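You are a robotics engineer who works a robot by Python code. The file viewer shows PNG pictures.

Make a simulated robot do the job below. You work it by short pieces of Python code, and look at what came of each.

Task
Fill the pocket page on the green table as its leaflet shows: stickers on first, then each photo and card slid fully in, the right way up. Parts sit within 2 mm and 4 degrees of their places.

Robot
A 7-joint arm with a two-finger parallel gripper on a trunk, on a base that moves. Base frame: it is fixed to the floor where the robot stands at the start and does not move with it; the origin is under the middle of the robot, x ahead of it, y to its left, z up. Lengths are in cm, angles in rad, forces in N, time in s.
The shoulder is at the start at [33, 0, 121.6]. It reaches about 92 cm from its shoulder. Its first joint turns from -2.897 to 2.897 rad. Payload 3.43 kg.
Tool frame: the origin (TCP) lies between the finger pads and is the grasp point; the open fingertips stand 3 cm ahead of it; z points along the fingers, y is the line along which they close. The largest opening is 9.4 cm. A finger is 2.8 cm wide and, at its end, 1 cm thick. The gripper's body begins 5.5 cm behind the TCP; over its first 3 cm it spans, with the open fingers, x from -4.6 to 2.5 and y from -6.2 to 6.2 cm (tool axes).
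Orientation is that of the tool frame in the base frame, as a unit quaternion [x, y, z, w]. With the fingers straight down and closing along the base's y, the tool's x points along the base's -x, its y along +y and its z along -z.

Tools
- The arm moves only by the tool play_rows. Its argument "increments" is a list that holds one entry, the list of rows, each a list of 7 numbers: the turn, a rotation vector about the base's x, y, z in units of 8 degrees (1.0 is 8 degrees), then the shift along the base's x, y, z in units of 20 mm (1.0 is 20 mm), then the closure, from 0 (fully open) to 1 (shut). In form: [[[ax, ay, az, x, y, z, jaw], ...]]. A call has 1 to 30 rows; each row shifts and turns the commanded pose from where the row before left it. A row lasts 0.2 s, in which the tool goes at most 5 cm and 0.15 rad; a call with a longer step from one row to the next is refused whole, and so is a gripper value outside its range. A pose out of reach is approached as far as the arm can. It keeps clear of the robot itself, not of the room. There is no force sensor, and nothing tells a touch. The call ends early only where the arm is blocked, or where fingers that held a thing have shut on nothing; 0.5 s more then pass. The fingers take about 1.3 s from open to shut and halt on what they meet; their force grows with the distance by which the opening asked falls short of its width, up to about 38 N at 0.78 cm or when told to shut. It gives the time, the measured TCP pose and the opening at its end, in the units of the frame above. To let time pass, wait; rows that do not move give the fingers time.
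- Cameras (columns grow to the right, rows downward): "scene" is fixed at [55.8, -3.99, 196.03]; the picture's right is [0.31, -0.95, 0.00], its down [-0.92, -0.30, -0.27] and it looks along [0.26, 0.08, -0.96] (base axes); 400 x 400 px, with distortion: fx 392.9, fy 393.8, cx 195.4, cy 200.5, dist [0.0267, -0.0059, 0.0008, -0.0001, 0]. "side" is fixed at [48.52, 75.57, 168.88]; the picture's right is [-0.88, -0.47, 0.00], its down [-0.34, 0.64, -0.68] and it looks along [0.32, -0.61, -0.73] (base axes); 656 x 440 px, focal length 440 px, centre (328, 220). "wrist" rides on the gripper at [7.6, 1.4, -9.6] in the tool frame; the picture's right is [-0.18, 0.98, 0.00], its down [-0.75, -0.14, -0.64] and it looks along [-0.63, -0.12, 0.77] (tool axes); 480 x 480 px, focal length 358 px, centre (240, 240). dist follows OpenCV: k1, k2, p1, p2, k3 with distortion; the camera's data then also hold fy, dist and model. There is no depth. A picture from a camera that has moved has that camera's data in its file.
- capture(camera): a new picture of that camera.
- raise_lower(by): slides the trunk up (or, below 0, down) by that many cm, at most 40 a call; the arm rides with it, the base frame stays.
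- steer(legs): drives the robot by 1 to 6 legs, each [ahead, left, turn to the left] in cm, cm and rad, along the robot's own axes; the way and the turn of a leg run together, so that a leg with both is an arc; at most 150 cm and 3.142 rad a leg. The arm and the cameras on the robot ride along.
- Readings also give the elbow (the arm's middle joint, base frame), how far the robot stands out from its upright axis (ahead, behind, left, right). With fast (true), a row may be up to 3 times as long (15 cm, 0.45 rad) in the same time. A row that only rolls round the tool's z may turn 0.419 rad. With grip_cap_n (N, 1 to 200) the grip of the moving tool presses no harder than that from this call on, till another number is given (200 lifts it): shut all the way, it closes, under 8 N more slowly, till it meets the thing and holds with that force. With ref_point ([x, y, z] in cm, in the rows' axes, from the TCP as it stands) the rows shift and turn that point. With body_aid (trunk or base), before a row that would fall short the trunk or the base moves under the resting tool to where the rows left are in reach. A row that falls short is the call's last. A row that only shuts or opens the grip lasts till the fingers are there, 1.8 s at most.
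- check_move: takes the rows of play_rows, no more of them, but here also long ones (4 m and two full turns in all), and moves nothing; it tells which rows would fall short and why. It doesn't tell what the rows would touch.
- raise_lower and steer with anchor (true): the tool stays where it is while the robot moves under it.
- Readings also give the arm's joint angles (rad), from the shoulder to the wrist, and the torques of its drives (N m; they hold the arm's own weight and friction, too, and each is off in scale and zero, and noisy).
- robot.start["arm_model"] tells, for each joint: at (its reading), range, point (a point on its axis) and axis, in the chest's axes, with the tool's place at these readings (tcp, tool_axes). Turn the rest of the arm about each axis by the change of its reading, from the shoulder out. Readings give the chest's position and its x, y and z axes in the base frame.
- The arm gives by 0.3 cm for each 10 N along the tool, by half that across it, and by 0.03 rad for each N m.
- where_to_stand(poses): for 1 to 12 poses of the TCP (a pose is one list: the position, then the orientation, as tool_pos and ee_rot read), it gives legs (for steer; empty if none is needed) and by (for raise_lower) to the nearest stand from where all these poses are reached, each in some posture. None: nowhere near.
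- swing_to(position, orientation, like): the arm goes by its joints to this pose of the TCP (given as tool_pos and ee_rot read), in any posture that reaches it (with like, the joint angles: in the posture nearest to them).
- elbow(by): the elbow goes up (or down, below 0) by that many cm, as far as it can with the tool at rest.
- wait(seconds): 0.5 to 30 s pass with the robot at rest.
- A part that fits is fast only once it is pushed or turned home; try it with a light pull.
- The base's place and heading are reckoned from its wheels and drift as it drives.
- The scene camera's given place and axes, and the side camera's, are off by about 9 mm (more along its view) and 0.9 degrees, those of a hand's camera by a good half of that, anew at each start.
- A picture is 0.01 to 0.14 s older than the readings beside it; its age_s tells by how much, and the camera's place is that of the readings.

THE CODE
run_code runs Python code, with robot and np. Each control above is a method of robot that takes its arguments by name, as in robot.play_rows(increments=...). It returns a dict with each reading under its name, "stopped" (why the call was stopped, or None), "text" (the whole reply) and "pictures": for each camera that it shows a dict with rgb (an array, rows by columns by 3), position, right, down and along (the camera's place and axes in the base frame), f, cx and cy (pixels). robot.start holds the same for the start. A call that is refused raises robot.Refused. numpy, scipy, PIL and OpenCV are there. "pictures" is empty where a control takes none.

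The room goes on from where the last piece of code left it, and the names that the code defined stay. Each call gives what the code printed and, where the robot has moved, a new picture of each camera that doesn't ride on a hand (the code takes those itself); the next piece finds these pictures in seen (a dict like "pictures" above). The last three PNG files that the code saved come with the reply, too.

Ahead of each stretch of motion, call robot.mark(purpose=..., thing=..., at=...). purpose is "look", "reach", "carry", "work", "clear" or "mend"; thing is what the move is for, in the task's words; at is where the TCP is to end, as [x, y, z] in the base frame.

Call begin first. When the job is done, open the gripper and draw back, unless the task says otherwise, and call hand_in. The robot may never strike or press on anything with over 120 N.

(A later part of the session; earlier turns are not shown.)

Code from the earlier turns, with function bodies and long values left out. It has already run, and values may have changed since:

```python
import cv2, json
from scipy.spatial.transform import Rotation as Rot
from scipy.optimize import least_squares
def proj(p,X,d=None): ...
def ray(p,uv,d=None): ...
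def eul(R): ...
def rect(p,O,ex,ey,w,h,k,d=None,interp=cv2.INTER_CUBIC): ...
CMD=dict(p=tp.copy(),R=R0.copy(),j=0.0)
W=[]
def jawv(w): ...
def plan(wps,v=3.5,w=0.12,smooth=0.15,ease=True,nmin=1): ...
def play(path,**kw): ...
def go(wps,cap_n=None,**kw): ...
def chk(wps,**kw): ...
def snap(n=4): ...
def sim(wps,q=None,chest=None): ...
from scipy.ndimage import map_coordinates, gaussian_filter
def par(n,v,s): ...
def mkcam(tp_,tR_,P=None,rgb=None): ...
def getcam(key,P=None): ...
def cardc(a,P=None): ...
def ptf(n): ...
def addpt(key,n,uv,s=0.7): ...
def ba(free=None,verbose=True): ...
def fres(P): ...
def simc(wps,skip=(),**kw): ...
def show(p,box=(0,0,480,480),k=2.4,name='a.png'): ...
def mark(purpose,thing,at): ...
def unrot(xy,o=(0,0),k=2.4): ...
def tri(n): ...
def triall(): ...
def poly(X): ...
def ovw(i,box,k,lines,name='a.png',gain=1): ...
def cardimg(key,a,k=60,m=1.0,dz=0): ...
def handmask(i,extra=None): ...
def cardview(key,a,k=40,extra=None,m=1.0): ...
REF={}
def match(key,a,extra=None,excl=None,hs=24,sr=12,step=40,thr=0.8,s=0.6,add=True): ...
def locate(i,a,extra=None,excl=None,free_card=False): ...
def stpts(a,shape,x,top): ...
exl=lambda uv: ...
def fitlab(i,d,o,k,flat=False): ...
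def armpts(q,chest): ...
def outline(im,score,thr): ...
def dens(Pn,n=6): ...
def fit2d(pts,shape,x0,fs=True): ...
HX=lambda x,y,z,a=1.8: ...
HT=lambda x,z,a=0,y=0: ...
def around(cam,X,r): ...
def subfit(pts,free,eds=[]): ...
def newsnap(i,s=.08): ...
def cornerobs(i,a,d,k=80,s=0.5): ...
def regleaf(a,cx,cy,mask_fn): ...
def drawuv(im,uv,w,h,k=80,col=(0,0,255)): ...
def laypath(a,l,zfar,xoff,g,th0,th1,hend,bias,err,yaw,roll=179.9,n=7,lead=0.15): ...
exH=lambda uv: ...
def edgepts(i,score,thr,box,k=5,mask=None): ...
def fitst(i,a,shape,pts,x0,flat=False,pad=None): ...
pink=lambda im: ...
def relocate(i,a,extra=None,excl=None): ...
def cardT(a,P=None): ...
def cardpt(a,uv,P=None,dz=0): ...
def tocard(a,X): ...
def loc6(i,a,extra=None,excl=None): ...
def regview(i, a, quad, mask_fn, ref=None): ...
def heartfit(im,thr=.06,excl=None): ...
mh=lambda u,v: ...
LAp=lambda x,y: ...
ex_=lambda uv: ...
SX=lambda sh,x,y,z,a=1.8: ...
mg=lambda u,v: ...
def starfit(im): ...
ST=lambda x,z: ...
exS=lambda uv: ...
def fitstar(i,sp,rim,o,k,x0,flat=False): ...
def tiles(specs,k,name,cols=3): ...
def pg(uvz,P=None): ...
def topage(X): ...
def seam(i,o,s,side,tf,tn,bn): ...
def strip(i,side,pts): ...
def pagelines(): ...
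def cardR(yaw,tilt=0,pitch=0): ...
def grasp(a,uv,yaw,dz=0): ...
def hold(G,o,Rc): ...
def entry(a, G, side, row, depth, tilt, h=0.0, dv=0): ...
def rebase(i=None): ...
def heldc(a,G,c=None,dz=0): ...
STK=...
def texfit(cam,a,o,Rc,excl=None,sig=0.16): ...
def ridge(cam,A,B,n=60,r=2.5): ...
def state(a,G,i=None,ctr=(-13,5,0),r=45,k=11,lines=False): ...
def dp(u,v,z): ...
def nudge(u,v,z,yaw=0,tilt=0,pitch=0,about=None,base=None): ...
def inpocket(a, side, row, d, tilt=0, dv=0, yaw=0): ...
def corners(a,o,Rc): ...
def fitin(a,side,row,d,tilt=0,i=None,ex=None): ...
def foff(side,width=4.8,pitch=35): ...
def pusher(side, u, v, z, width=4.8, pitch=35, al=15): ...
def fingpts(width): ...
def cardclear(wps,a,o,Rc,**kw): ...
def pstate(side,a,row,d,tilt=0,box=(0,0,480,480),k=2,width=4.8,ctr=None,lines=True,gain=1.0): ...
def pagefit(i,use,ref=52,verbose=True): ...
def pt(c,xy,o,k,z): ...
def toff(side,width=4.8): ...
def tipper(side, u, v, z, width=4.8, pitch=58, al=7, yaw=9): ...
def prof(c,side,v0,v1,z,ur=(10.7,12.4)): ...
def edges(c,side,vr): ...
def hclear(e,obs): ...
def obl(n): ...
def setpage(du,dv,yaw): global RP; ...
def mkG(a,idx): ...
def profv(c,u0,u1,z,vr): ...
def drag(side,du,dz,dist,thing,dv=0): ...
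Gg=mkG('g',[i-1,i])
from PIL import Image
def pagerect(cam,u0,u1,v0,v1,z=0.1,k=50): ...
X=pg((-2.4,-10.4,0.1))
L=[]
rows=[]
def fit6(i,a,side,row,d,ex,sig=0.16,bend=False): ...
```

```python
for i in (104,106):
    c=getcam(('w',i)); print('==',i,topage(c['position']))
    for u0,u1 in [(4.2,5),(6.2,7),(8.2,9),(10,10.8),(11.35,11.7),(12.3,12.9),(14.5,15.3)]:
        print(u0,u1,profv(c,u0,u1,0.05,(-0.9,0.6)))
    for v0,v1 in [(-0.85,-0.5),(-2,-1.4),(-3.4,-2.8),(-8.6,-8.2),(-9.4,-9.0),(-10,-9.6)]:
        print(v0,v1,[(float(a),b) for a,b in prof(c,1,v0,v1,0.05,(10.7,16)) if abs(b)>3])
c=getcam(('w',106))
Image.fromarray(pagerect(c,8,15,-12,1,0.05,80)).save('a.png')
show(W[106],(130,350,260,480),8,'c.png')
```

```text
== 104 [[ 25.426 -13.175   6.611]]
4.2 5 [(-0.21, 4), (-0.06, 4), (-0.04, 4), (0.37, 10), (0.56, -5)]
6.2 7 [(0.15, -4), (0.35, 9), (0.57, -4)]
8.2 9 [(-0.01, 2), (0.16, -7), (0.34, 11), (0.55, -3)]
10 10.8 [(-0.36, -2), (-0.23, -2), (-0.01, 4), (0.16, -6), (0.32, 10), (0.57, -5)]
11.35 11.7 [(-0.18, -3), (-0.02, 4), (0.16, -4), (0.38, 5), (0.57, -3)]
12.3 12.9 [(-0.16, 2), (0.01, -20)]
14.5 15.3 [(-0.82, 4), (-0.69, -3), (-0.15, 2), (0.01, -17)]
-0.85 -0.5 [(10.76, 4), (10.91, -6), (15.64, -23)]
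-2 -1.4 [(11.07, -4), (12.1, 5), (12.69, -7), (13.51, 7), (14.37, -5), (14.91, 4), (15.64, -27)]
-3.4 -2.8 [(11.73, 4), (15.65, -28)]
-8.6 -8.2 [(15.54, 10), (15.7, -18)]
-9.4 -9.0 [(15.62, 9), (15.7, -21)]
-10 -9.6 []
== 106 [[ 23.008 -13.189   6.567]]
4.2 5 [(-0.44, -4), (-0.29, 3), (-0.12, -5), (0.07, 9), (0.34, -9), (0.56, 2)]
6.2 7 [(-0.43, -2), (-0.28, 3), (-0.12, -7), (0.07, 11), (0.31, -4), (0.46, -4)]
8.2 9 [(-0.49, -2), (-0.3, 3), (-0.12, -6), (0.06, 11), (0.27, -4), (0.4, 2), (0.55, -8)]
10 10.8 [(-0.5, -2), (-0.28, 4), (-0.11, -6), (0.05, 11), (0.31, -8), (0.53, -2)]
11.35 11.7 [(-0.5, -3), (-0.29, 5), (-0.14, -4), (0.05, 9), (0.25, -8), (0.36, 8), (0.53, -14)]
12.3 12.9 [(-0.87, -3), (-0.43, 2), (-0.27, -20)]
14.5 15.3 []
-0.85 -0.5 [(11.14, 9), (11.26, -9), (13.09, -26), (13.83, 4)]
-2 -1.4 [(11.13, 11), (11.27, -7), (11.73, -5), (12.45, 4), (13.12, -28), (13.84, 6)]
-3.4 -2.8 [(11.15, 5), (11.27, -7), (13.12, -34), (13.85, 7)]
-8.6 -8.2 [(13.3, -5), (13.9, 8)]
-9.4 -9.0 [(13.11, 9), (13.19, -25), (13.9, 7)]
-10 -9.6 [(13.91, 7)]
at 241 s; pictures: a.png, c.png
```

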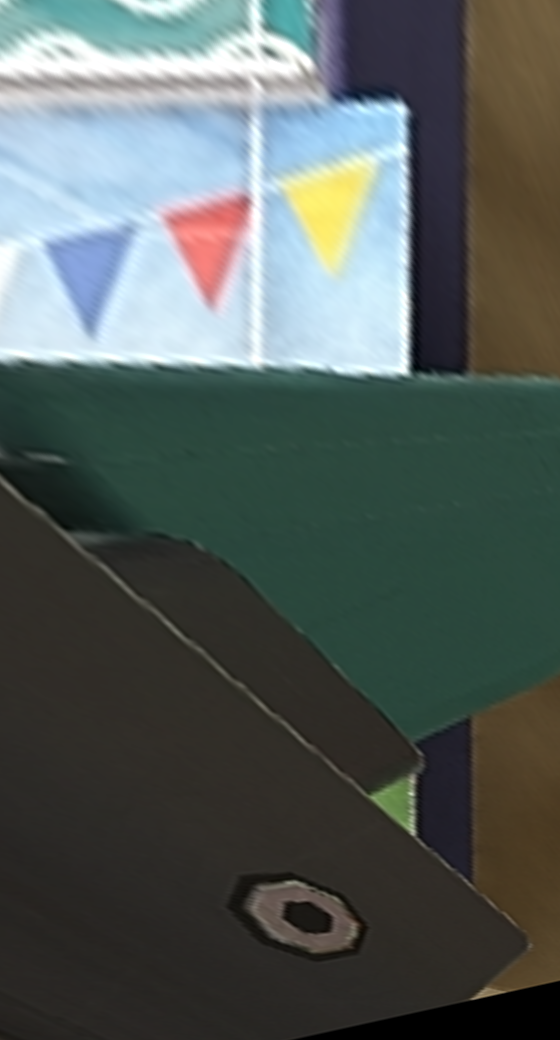

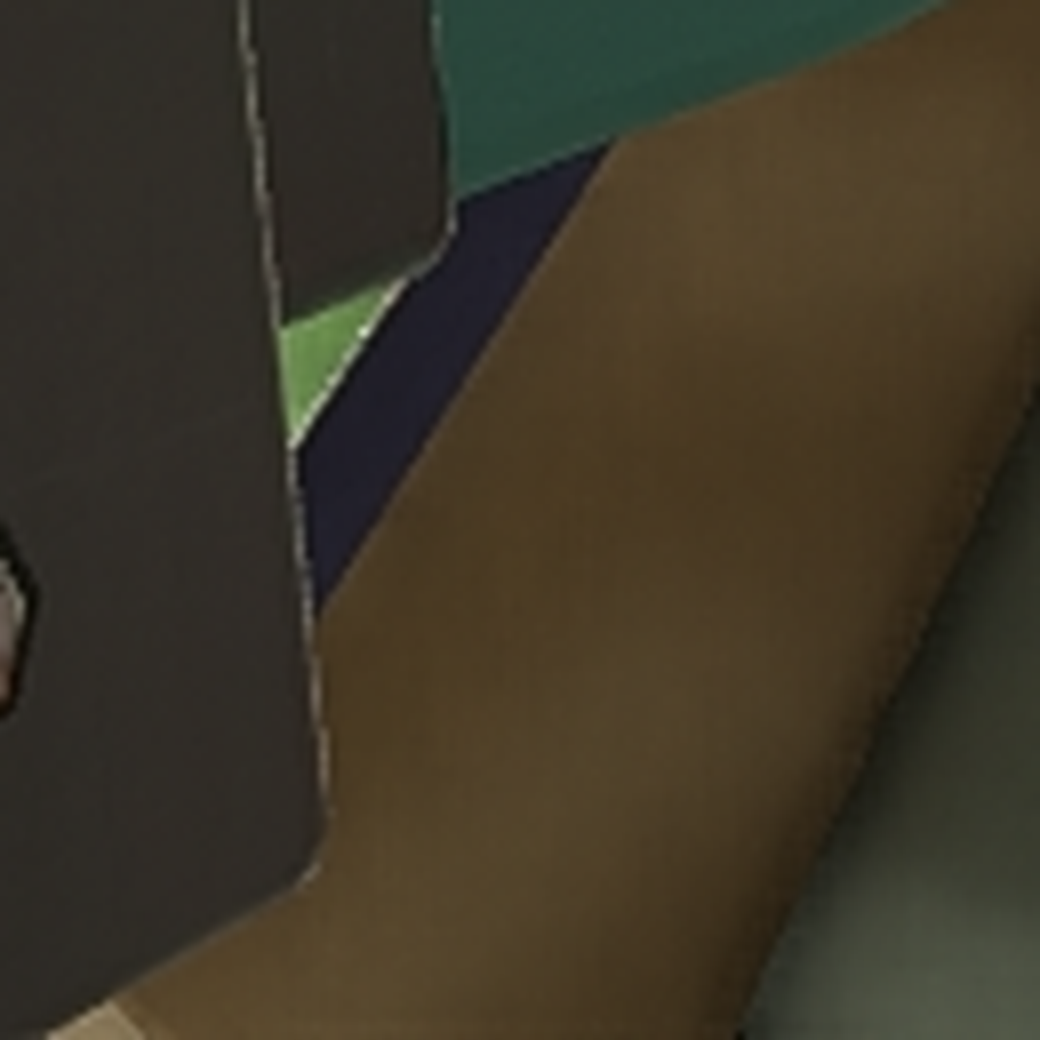

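```python
def avg(cam,n=12):
    return np.mean([robot.capture(camera=cam)['pictures'][cam]['rgb'].astype(float) for _ in range(n)],0)
rows=[]
ST={102:None,103:11.4,104:11.4,106:14.08}
for kk in ('side','scene'):
    r=[]
    for i,d in ((102,6.45),(103,11.38),(104,11.38),(106,14.06)):
        uc=11.829-d+7.61+4.2; cam=getcam((kk,i))
        im=pagerect(cam,uc-3,uc+3,-7.25-3,-7.25+3,0.1,60); r.append(im)
        yy,xx=np.mgrid[:360,:360]; rr=np.hypot(xx-180,yy-180)/60; an=np.degrees(np.arctan2(180-yy,xx-180))%360
        print(kk,i,'ring L',im[(rr>1.0)&(rr<1.35)&(abs(an-180)<25)].mean(0).round(),'T',im[(rr>1.0)&(rr<1.35)&(abs(an-100)<25)].mean(0).round(),'B',im[(rr>1.0)&(rr<1.35)&(abs(an-260)<25)].mean(0).round(),'R',im[(rr>1.0)&(rr<1.35)&(abs(an-30)<25)].mean(0).round(),'grass',im[(rr>2.1)&(rr<2.6)&(abs(an-270)<10)].mean(0).round())
    rows.append(np.hstack(r))
Image.fromarray(np.vstack(rows)).save('a.png')
```

```text
side 102 ring L [171. 150.  55.] T [184. 153.  52.] B [175. 156.  57.] R [175. 151.  60.] grass [57. 91. 33.]
side 103 ring L [168. 145.  57.] T [182. 151.  51.] B [172. 153.  58.] R [182. 158.  63.] grass [53. 84. 29.]
side 104 ring L [167. 143.  57.] T [178. 149.  51.] B [176. 156.  60.] R [172. 149.  59.] grass [57. 91. 32.]
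side 106 ring L [176. 153.  60.] T [178. 149.  55.] B [183. 161.  59.] R [166. 142.  60.] grass [64. 96. 40.]
scene 102 ring L [173. 152.  58.] T [175. 154.  66.] B [163. 149.  55.] R [171. 150.  55.] grass [57. 91. 33.]
scene 103 ring L [167. 151.  73.] T [174. 152.  69.] B [161. 148.  58.] R [175. 154.  61.] grass [56. 90. 34.]
scene 104 ring L [164. 149.  72.] T [170. 150.  68.] B [159. 146.  57.] R [115. 103.  54.] grass [56. 90. 34.]
scene 106 ring L [172. 152.  58.] T [174. 153.  66.] B [172. 155.  62.] R [110. 100.  55.] grass [63. 95. 41.]
at 241 s; pictures: a.png
```

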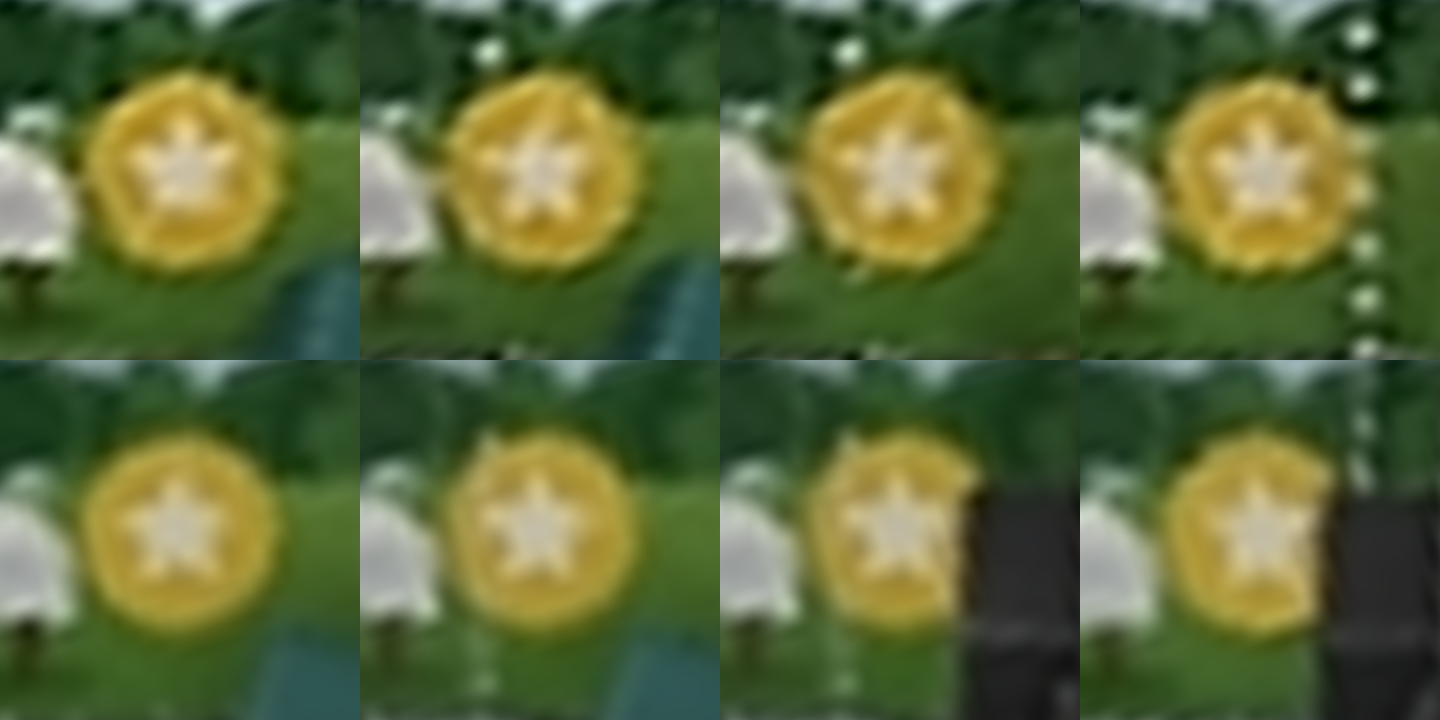

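```python
exg=lambda u,v,k:(u>3.2)&(k=='scene')&((v<0.6)|(u>5.8))
def cardim(i,kk,o,R,k=40): 
    cam=getcam((kk,i)); cam=dict(cam); cam['rgb']=cam['rgb'].astype(np.float32)
    return rect(cam,o+R@[5.5,8,0],-R[:,1],-R[:,0],16,11,k,interp=cv2.INTER_LINEAR)
PO={}
for i,d in ((100,-0.1),(102,6.45),(104,11.38),(105,14.2),(106,14.06)):
    if i<103:
        c=getcam(('w',i)); o=c['tp']+c['tR']@Gg[0]; Rc=c['tR']@Gg[1]
    else: o,Rc=inpocket('g',1,-1,d,0)
    for kk in ('side','scene'):
        t=texfit(getcam((kk,i)),'g',o,Rc,lambda u,v:(u>2.5)&(v<0.5)); PO[i,kk]=cardim(i,kk,t[0],t[1])
yy,xx=np.mgrid[:440,:640]; U=(xx+.5)/40-8; V=5.5-(yy+.5)/40; rr=np.hypot(U-4.2,V+2.0)
regs={'starL':(rr<1.35)&(U<4.9),'starAll':(rr<1.35),'cloth':(abs(U+1.5)<3)&(abs(V+2.6)<0.4),'grass':(abs(U-3.8)<1)&(abs(V+4.3)<0.35),'bush':(abs(U-3.8)<1)&(abs(V-0.3)<0.3),'sky':(abs(U-3.8)<1)&(abs(V-1.7)<0.3),'flags':(abs(U-3)<2)&(abs(V-2.9)<0.5)}
for kk in ('side','scene'):
    for n,m in regs.items():
        print(kk,n,*[f'{i}:'+str(PO[i,kk][m].mean(0).round(1)) for i in (100,102,104,105,106)])
Image.fromarray(np.vstack([np.hstack([PO[i,kk] for i in (102,106)]) for kk in ('side','scene')]).clip(0,255).astype(np.uint8)).save('a.png')
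d=np.vstack([gaussian_filter(PO[106,kk]-PO[102,kk],(10,10,0)) for kk in ('side','scene')]); d2=np.vstack([gaussian_filter(PO[106,kk]-PO[105,kk],(10,10,0)) for kk in ('side','scene')])
Image.fromarray((128+8*np.hstack([d,d2])).clip(0,255).astype(np.uint8)).save('b.png')
```

```text
side starL 100:[186.4 163.5  83.2] 102:[184.8 162.2  82.7] 104:[181.2 159.2  83.2] 105:[ 75.2 106.7  42.5] 106:[182.8 160.3  84. ]
side starAll 100:[184.6 162.   79.3] 102:[183.  160.5  78.7] 104:[178.5 156.4  78.1] 105:[ 75.3 106.3  42.4] 106:[179.3 156.7  79.7]
side cloth 100:[175.1 174.3 170.7] 102:[169.9 168.8 165.5] 104:[169.1 168.4 165. ] 105:[179.4 178.4 175.3] 106:[176.  175.3 171.8]
side grass 100:[61.  93.7 33.4] 102:[59.8 92.2 33. ] 104:[60.2 92.1 34.3] 105:[58.7 92.  32.7] 106:[64.3 95.9 39.5]
side bush 100:[50.8 83.7 46.4] 102:[48.9 81.8 43.9] 104:[55.1 84.2 50.7] 105:[49.  84.5 47.6] 106:[54.3 83.8 51.2]
side sky 100:[138.3 160.7 178. ] 102:[137.6 159.9 177.1] 104:[137.5 158.2 174.9] 105:[138.5 161.3 178.3] 106:[132.7 154.1 170.6]
side flags 100:[125.4 141.5 160.2] 102:[126.  140.7 157.8] 104:[126.1 139.4 155.7] 105:[127.1 143.7 161.7] 106:[120.9 135.6 153. ]
scene starL 100:[178.9 162.3  89.2] 102:[178.2 161.3  87.5] 104:[175.1 159.8  94.3] 105:[65.5 90.  45.7] 106:[179.7 163.   93.3]
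scene starAll 100:[177.1 160.   83.6] 102:[176.3 159.   82. ] 104:[162.7 148.3  87.1] 105:[61.  81.9 44.9] 106:[165.7 150.4  86.7]
scene cloth 100:[168.6 172.6 169.8] 102:[167.3 171.3 168.3] 104:[168.4 172.4 169.3] 105:[176.2 180.3 177.2] 106:[174.7 178.7 175.4]
scene grass 100:[58.3 91.1 32.1] 102:[59.4 92.8 33. ] 104:[64.7 95.3 41.4] 105:[52.2 77.7 35.9] 106:[64.4 95.7 41.7]
scene bush 100:[50.8 83.9 47.4] 102:[51.3 84.6 48.9] 104:[53.1 85.1 50.8] 105:[48.6 84.4 49.1] 106:[54.1 83.6 49.2]
scene sky 100:[131.3 157.3 175.5] 102:[130.7 156.4 174.6] 104:[131.  155.9 173.4] 105:[134.  160.7 179. ] 106:[130.3 155.5 172.8]
scene flags 100:[119.4 140.5 160.6] 102:[118.8 139.3 159.8] 104:[119.3 139.1 158.8] 105:[122.2 143.1 163.3] 106:[119.3 139.5 158.7]
at 241 s; pictures: a.png, b.png
```

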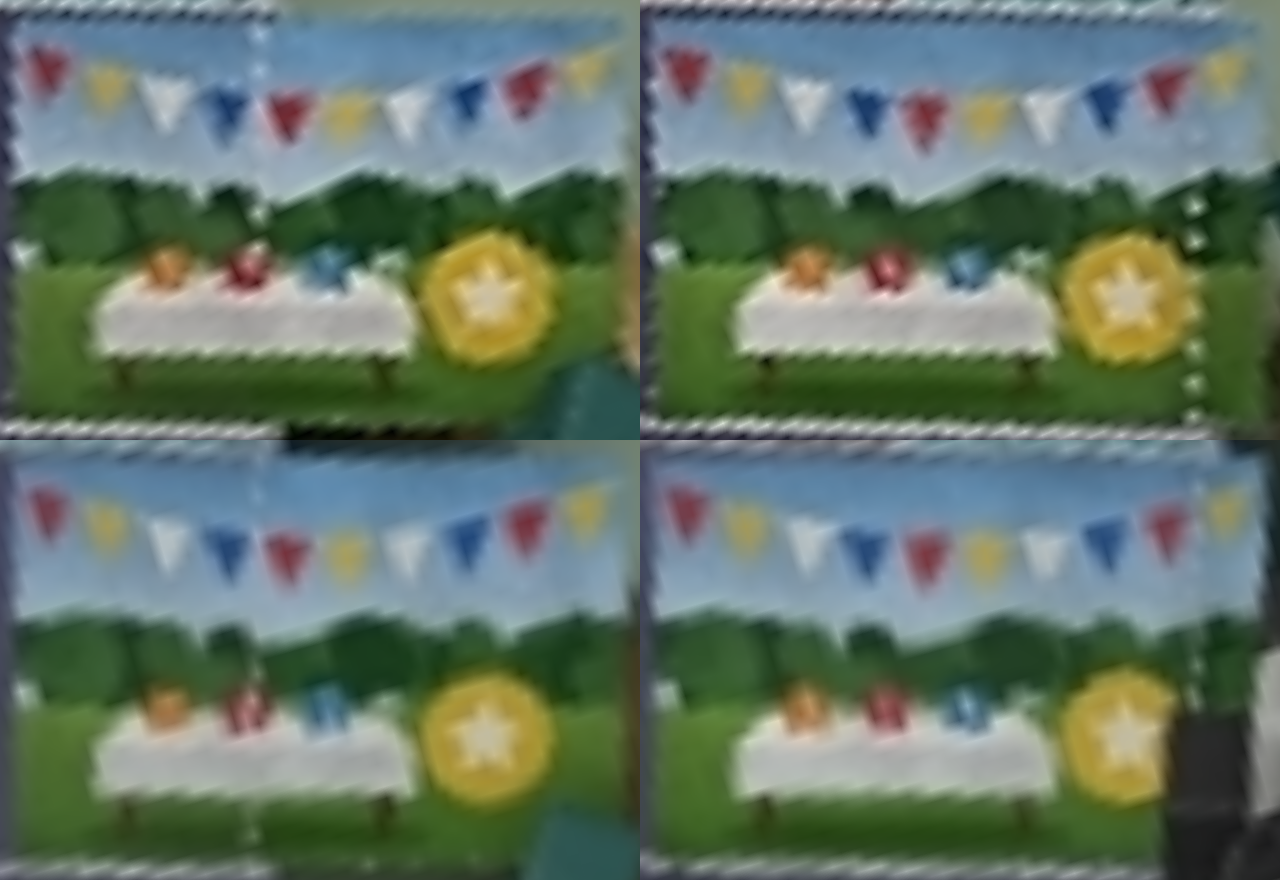

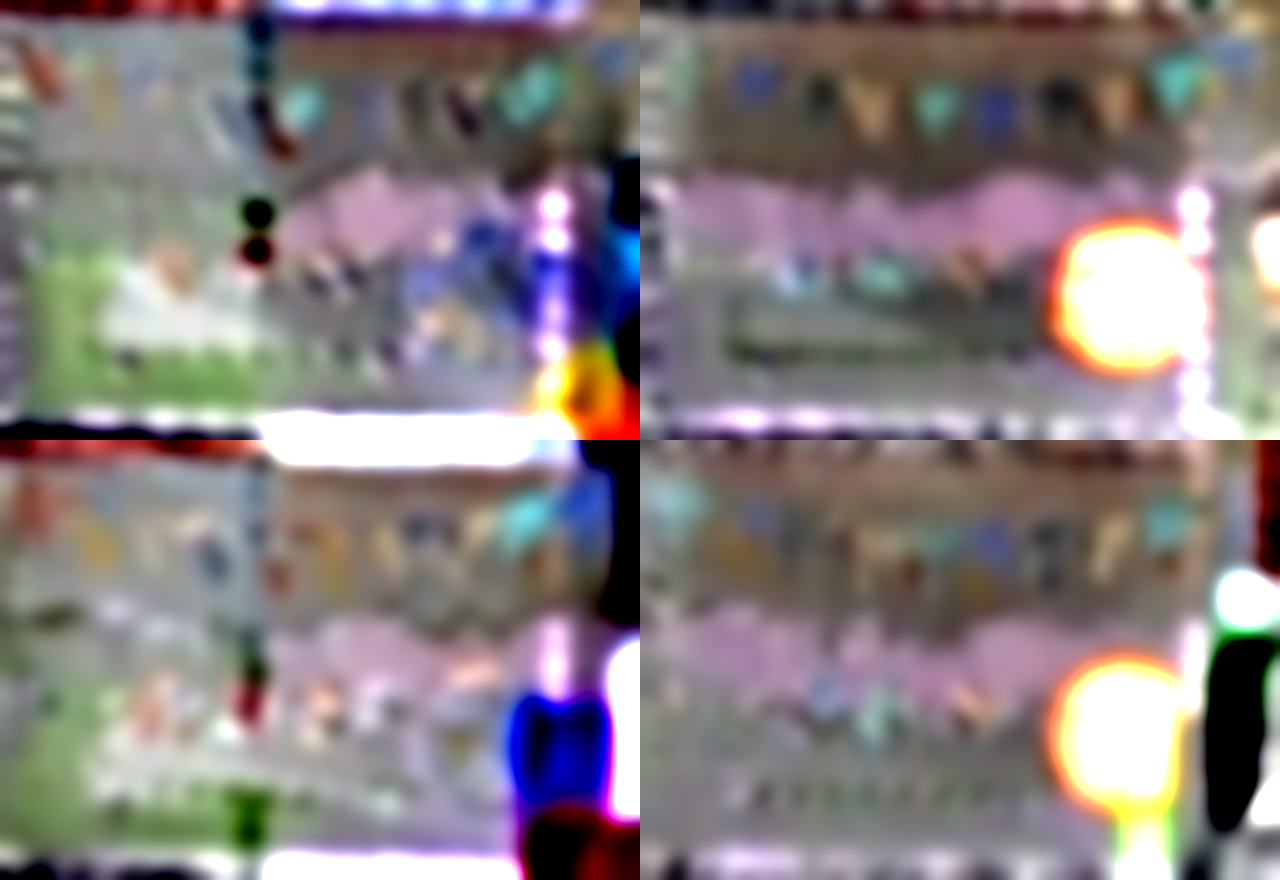

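```python
def boxd(Q,lo,hi):
    c=(np.array(lo)+hi)/2; h=(np.array(hi)-lo)/2; d=np.abs(Q-c)-h
    return np.linalg.norm(np.maximum(d,0),axis=1)+np.minimum(d.max(1),0)
def pclear(path,tail=13.15,width=4.7):
    F=fingpts(width); lo=F[:,1]>0
    for p_,R_,j in path:
        Q=topage(p_+F@R_.T); dc=boxd(Q,(-2.3,-10.5,0),(tail,-0.1,0.15)); db=boxd(Q,(-12,-11.35,-1.2),(12.05,13.3,0.05))
        print(topage(p_+R_@toff(1,width))[0].round(2),'lower card/board',dc[lo].min().round(2),db[lo].min().round(2),'upper',dc[~lo].min().round(2),db[~lo].min().round(2),hclear((p_,R_),['page','cake','table']))
print(CMD['j'],jawv(4.7),jawv(4.8))
T1=tipper(1,11.55,-1.8,0.55,width=4.7,yaw=24); T1=(T1[0],T1[1],CMD['j'])
print(eul(T1[1]))
path=plan([T1],v=1.3,w=0.08); pclear(path); sim([T1]); print(chk([T1]))
print(topage(T1[0]+np.array([[-1.4,-2.35,3],[1.4,-2.35,3],[-1.4,-3.4,3],[1.4,-3.4,3]])@T1[1].T))
```

```text
0.4893617021276596 0.5 0.4893617021276596
[ 14.404  57.323 166.955]
[13.8  -0.68  3.35] lower card/board 0.6 1.67 upper 3.21 3.68 {}
[13.53 -0.75  3.05] lower card/board 0.56 1.61 upper 2.88 3.3 {}
[13.22 -0.85  2.7 ] lower card/board 0.54 1.55 upper 2.51 2.85 {}
[12.92 -0.96  2.35] lower card/board 0.52 1.49 upper 2.16 2.41 {}
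[12.63 -1.09  2.  ] lower card/board 0.52 1.46 upper 1.81 1.99 {}
[12.35 -1.24  1.65] lower card/board 0.52 1.45 upper 1.46 1.58 {}
[12.09 -1.4   1.3 ] lower card/board 0.54 1.45 upper 1.11 1.21 {}
[11.84 -1.57  0.96] lower card/board 0.55 1.47 upper 0.77 0.87 {}
[11.63 -1.73  0.67] lower card/board 0.57 1.48 upper 0.48 0.58 {}
[11.55 -1.8   0.55] lower card/board 0.57 1.49 upper 0.36 0.46 {}
[87.084 -2.233 89.519] [ 14.  57. 167.] q [ 0.98  1.59 -2.15  2.07  0.65 -0.79 -0.49] elb [ 56.3 -29.1 120.4] wr [ 76.4  -5.  106.8] a6 [ 0.85 -0.05  0.52] 
every row is in reach
[[11.548 -1.841  0.512]
 [14.087 -0.711  0.854]
 [11.124 -1.056  1.065]
 [13.663  0.075  1.406]]
at 241 s; pictures: scene, side
```

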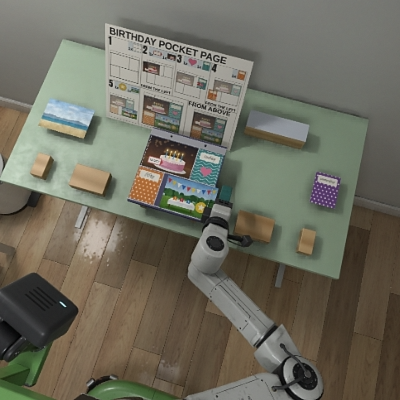

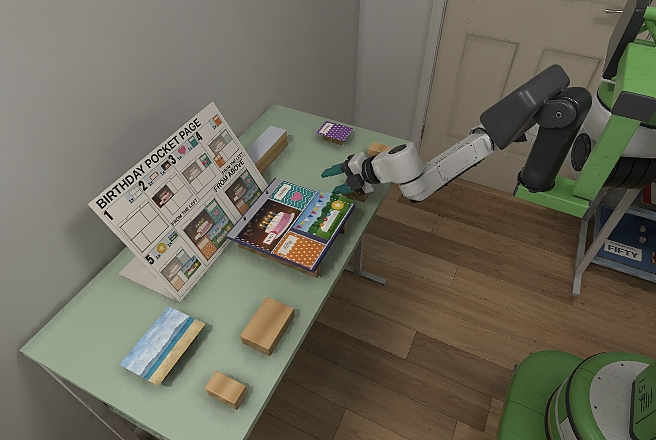

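```python
mark('mend','garden photo',T1[0])
go([T1],v=1.0,w=0.07)
snap(); i=len(W)-1; c=getcam(('w',i))
print(topage(c['tp']+c['tR']@toff(1,W[i]['w'])),eul(c['tR']),W[i]['w'])
fitin('g',1,-1,14.05,0,i,ex=exg); fitin('o',-1,-1,7.9,0,i)
ovw(i,(0,0,480,480),2.4,[(pagelines(),(255,0,0))],'a.png')
Image.fromarray(pagerect(c,6,16,-12,6,0.05,60)).save('b.png')
```

```text
t 243.2 stop None pos [87.18 -2.23 89.66] err [0.096 0.003 0.141] eul [ 14.111  57.396 166.755] rerr [-0.122  0.044 -0.125] w 4.7
   q [0.981, 1.588, -2.14, 2.072, 0.654, -0.805, -0.501] tau [-0.44, 17.53, 8.18, 0.89, -1.11, 0.08, 0.06] elbow [56.13, -29.36, 120.04] chest [33.03, 0.04, 121.74]
snap 107
[[11.584 -1.737  0.673]] [ 14.031  57.349 166.681] 4.7
side depth 14.006 dv -0.004 yaw 1.49 rms 17.2
scene depth 14.061 dv 0.001 yaw 1.43 rms 10.2
side depth 7.876 dv 0.014 yaw 0.38 rms 15.3
scene depth 7.907 dv 0.014 yaw 0.4 rms 6.0
at 243 s; pictures: scene, side, a.png, b.png
```

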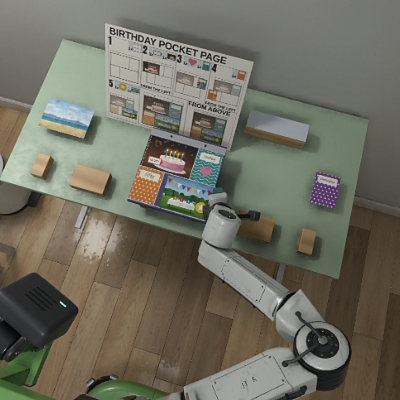

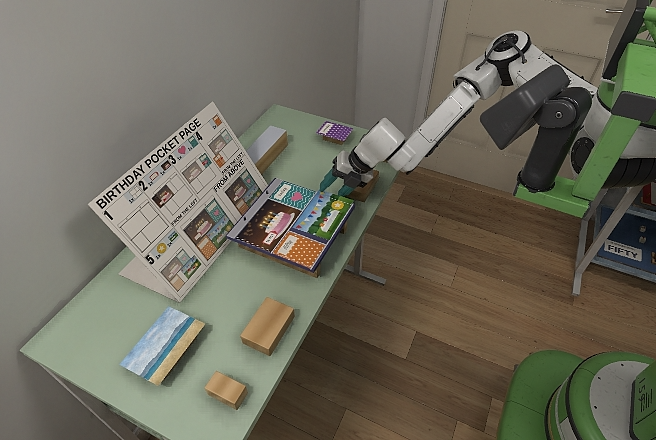

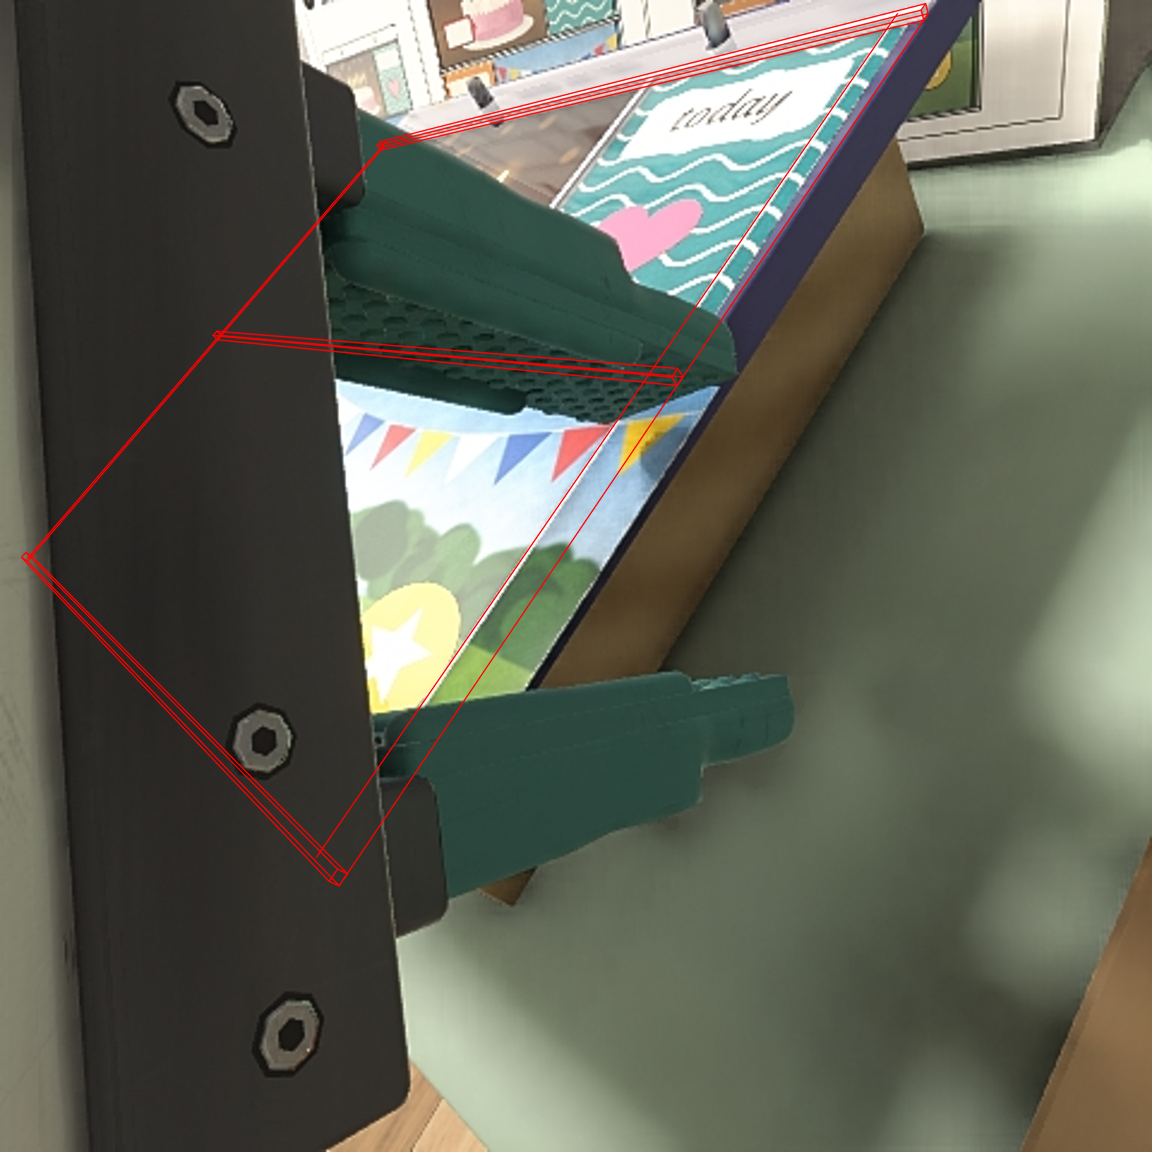

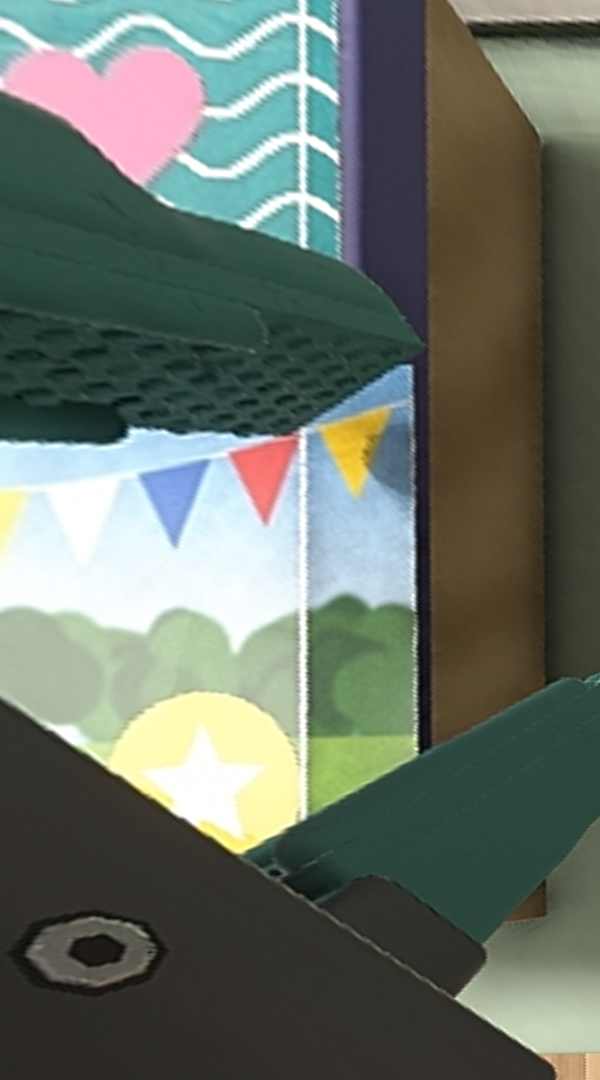

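```python
show(W[107],(135,220,245,310),12,'a.png')
edges(c,1,[(3,5),(-2.8,-2.3),(-4.8,-4.2),(-6.5,-6.0)])
for v0,v1 in [(3,5),(-2.8,-2.3),(-4.8,-4.2),(-6.5,-6.0)]:
    print(v0,v1,[(float(a),b) for a,b in prof(c,1,v0,v1,0.05,(10.7,14)) if abs(b)>3])
print(topage(c['position']))
fit6(107,'g',1,-1,14.05,lambda u,v,k:(u>1.0)&(k=='scene'))
Image.fromarray(pagerect(c,7,13.5,-9,-4,0.1,200)).save('b.png')
```

```text
3 5 z.07 [(11.02, 16), (11.13, -19), (11.67, -8), (11.99, -7)]  z.227 [(11.21, 15), (11.33, -18)]
-2.8 -2.3 z.07 [(11.02, 8), (11.13, -15)]  z.227 [(11.32, -15)]
-4.8 -4.2 z.07 [(11.02, 19), (11.14, -31)]  z.227 [(11.22, 18), (11.33, -31)]
-6.5 -6.0 z.07 [(11.03, 14), (11.14, -28)]  z.227 [(11.22, 14), (11.33, -29)]
3 5 [(10.99, 15), (11.11, -17), (11.64, -9), (11.97, -7), (13.11, 8)]
-2.8 -2.3 [(11.0, 8), (11.11, -15), (12.92, -32), (13.16, 9)]
-4.8 -4.2 [(11.0, 19), (11.11, -31), (12.88, 10), (12.96, -26), (13.18, 8)]
-6.5 -6.0 [(11.0, 14), (11.11, -28), (12.89, 7), (12.97, -35), (13.19, 11)]
[[22.961 -7.959  9.816]]
107 [-0.014 -0.027  0.073  1.365  0.012  0.772] [(np.float64(-8.1), np.float64(8.1)), (np.float64(-8.1), np.float64(1.0))]
[[ -2.354  -0.427   0.052]
 [ 12.862  -0.065   0.047]
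 [ 13.104 -10.231   0.184]
 [ -2.112 -10.594   0.189]]
at 243 s; pictures: a.png, b.png
```

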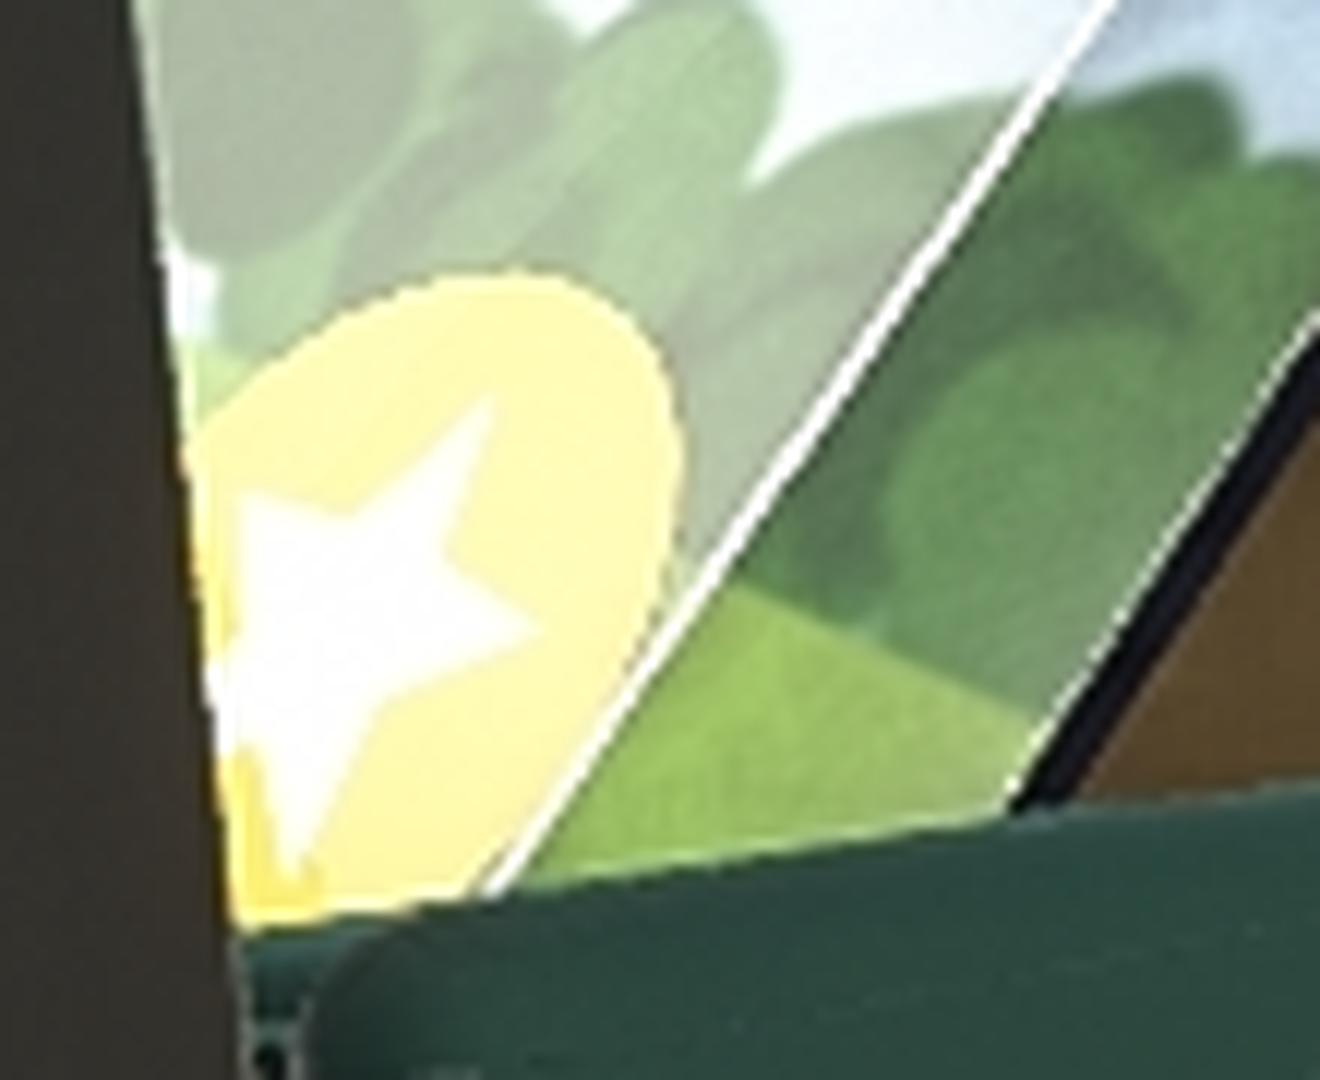

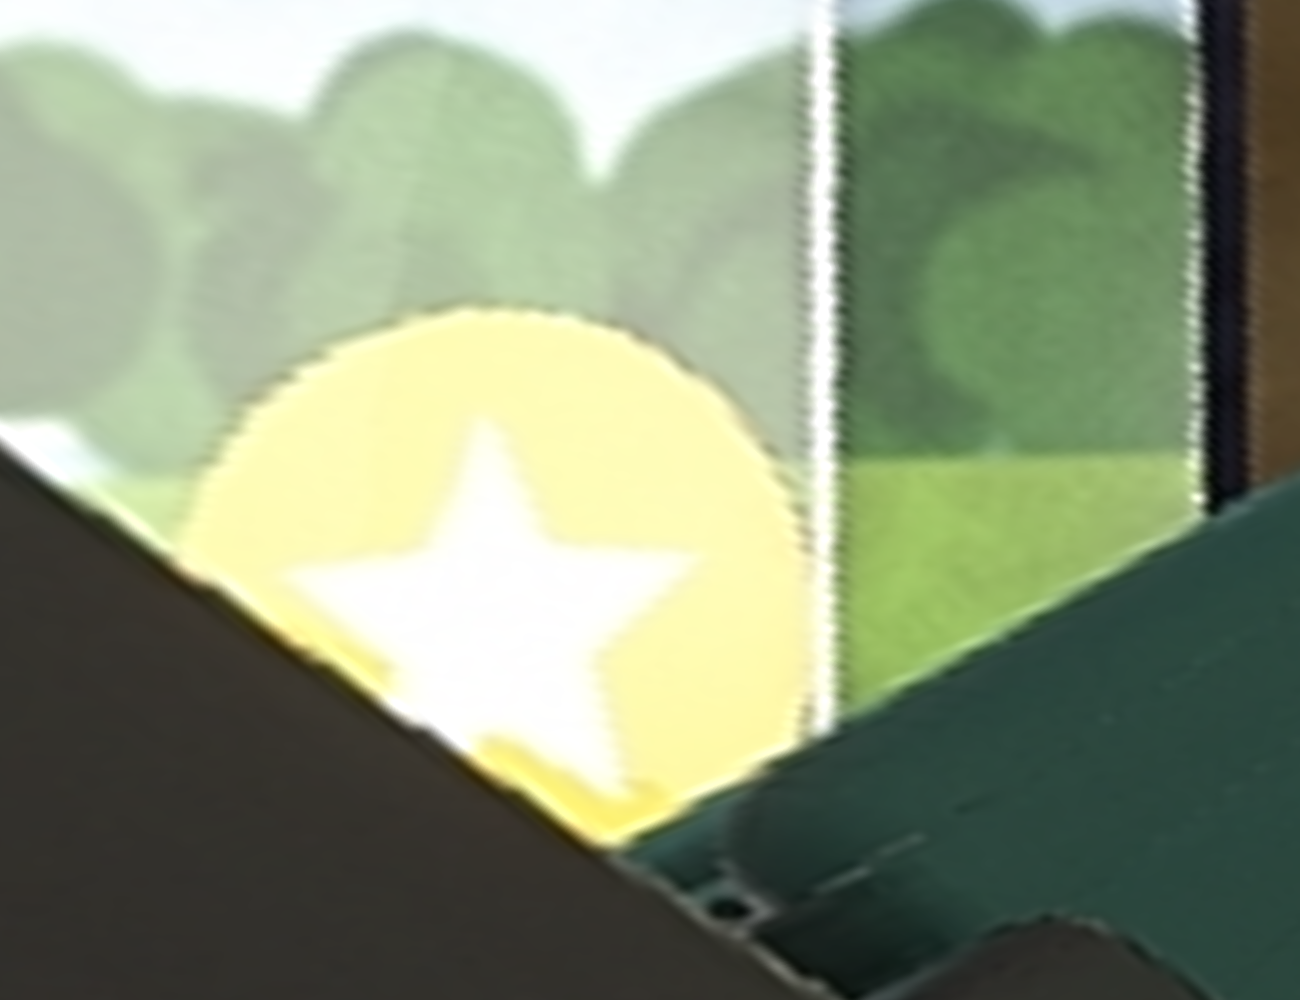

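```python
rebase()
w1=nudge(-0.04,0,-0.77); tip=w1[0]+w1[1]@toff(1,4.7)
w2=nudge(0.75,-0.06,0,yaw=-1.3,about=tip,base=w1)
mark('mend','garden photo',w2[0])
path=plan([w1],v=0.2); sv=dict(CMD); CMD.update(p=w1[0],R=w1[1]); path+=[path[-1]]+plan([w2],v=0.12); CMD.update(sv)
play(path)
def look(d,exs=lambda u,v,k:(u>1.0)&(k=='scene'),vr=[(3,5),(-2.8,-2.3),(-4.8,-4.2),(-6.5,-6.0)]):
    global c,i
    snap(); i=len(W)-1; c=getcam(('w',i))
    print('tip',topage(c['tp']+c['tR']@toff(1,W[i]['w'])),eul(c['tR']),W[i]['w'])
    print('g'); fitin('g',1,-1,d,0,i,ex=exs); print('o'); fitin('o',-1,-1,7.9,0,i); print('c'); fitin('c',-1,1,15.52,0,i)
    fit6(i,'g',1,-1,d,exs)
    for v0,v1 in vr: print(v0,v1,[(float(a),b) for a,b in prof(c,1,v0,v1,0.05,(10.7,14.5)) if abs(b)>3])
    show(W[i],name='a.png')
    Image.fromarray(np.vstack([pagerect(getcam((kk,i)),-13,16,-12,1,0.1,40) for kk in ('side','scene')])).save('b.png')
look(13.45)
```

```text
t 246.3 stop None pos [87.01 -2.88 88.98] err [-0.03   0.023  0.102] eul [ 14.244  57.3   167.483] rerr [0.432 0.054 0.838] w 4.7
   q [0.995, 1.571, -2.145, 2.065, 0.641, -0.798, -0.503] tau [-0.06, 16.95, 6.66, -0.16, -0.6, -0.36, 0.07] elbow [55.88, -29.22, 119.71] chest [33.02, 0.04, 121.74]
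snap 108
tip [[12.196 -1.865  0.057]] [ 14.183  57.263 167.463] 4.7
g
side depth 13.907 dv -0.005 yaw 1.47 rms 18.5
scene depth 13.972 dv 0.009 yaw 1.51 rms 9.8
o
side depth 7.979 dv -0.004 yaw 0.34 rms 16.0
scene depth 8.005 dv 0.0 yaw 0.42 rms 6.3
c
side depth 15.58 dv -0.116 yaw 0.28 rms 14.2
scene depth 15.628 dv -0.092 yaw 0.32 rms 7.9
108 [-0.52  -0.031  0.076  1.341 -0.195  0.883] [(np.float64(-8.1), np.float64(8.0)), (np.float64(-8.1), np.float64(1.0))]
[[ -2.258  -0.429   0.018]
 [ 12.958  -0.072   0.067]
 [ 13.195 -10.238   0.224]
 [ -2.021 -10.595   0.175]]
3 5 [(11.18, 14), (11.31, -16), (11.76, 5), (11.86, -13), (12.08, -9), (13.37, 7)]
-2.8 -2.3 [(10.75, 7), (11.2, 9), (11.31, -14), (13.12, -28), (13.42, 8)]
-4.8 -4.2 [(11.2, 17), (11.31, -29), (13.07, 7), (13.15, -24), (13.43, 9)]
-6.5 -6.0 [(10.97, -4), (11.2, 13), (11.31, -25), (13.07, 5), (13.16, -28), (13.44, 11)]
at 246 s; pictures: scene, side, a.png, b.png
```

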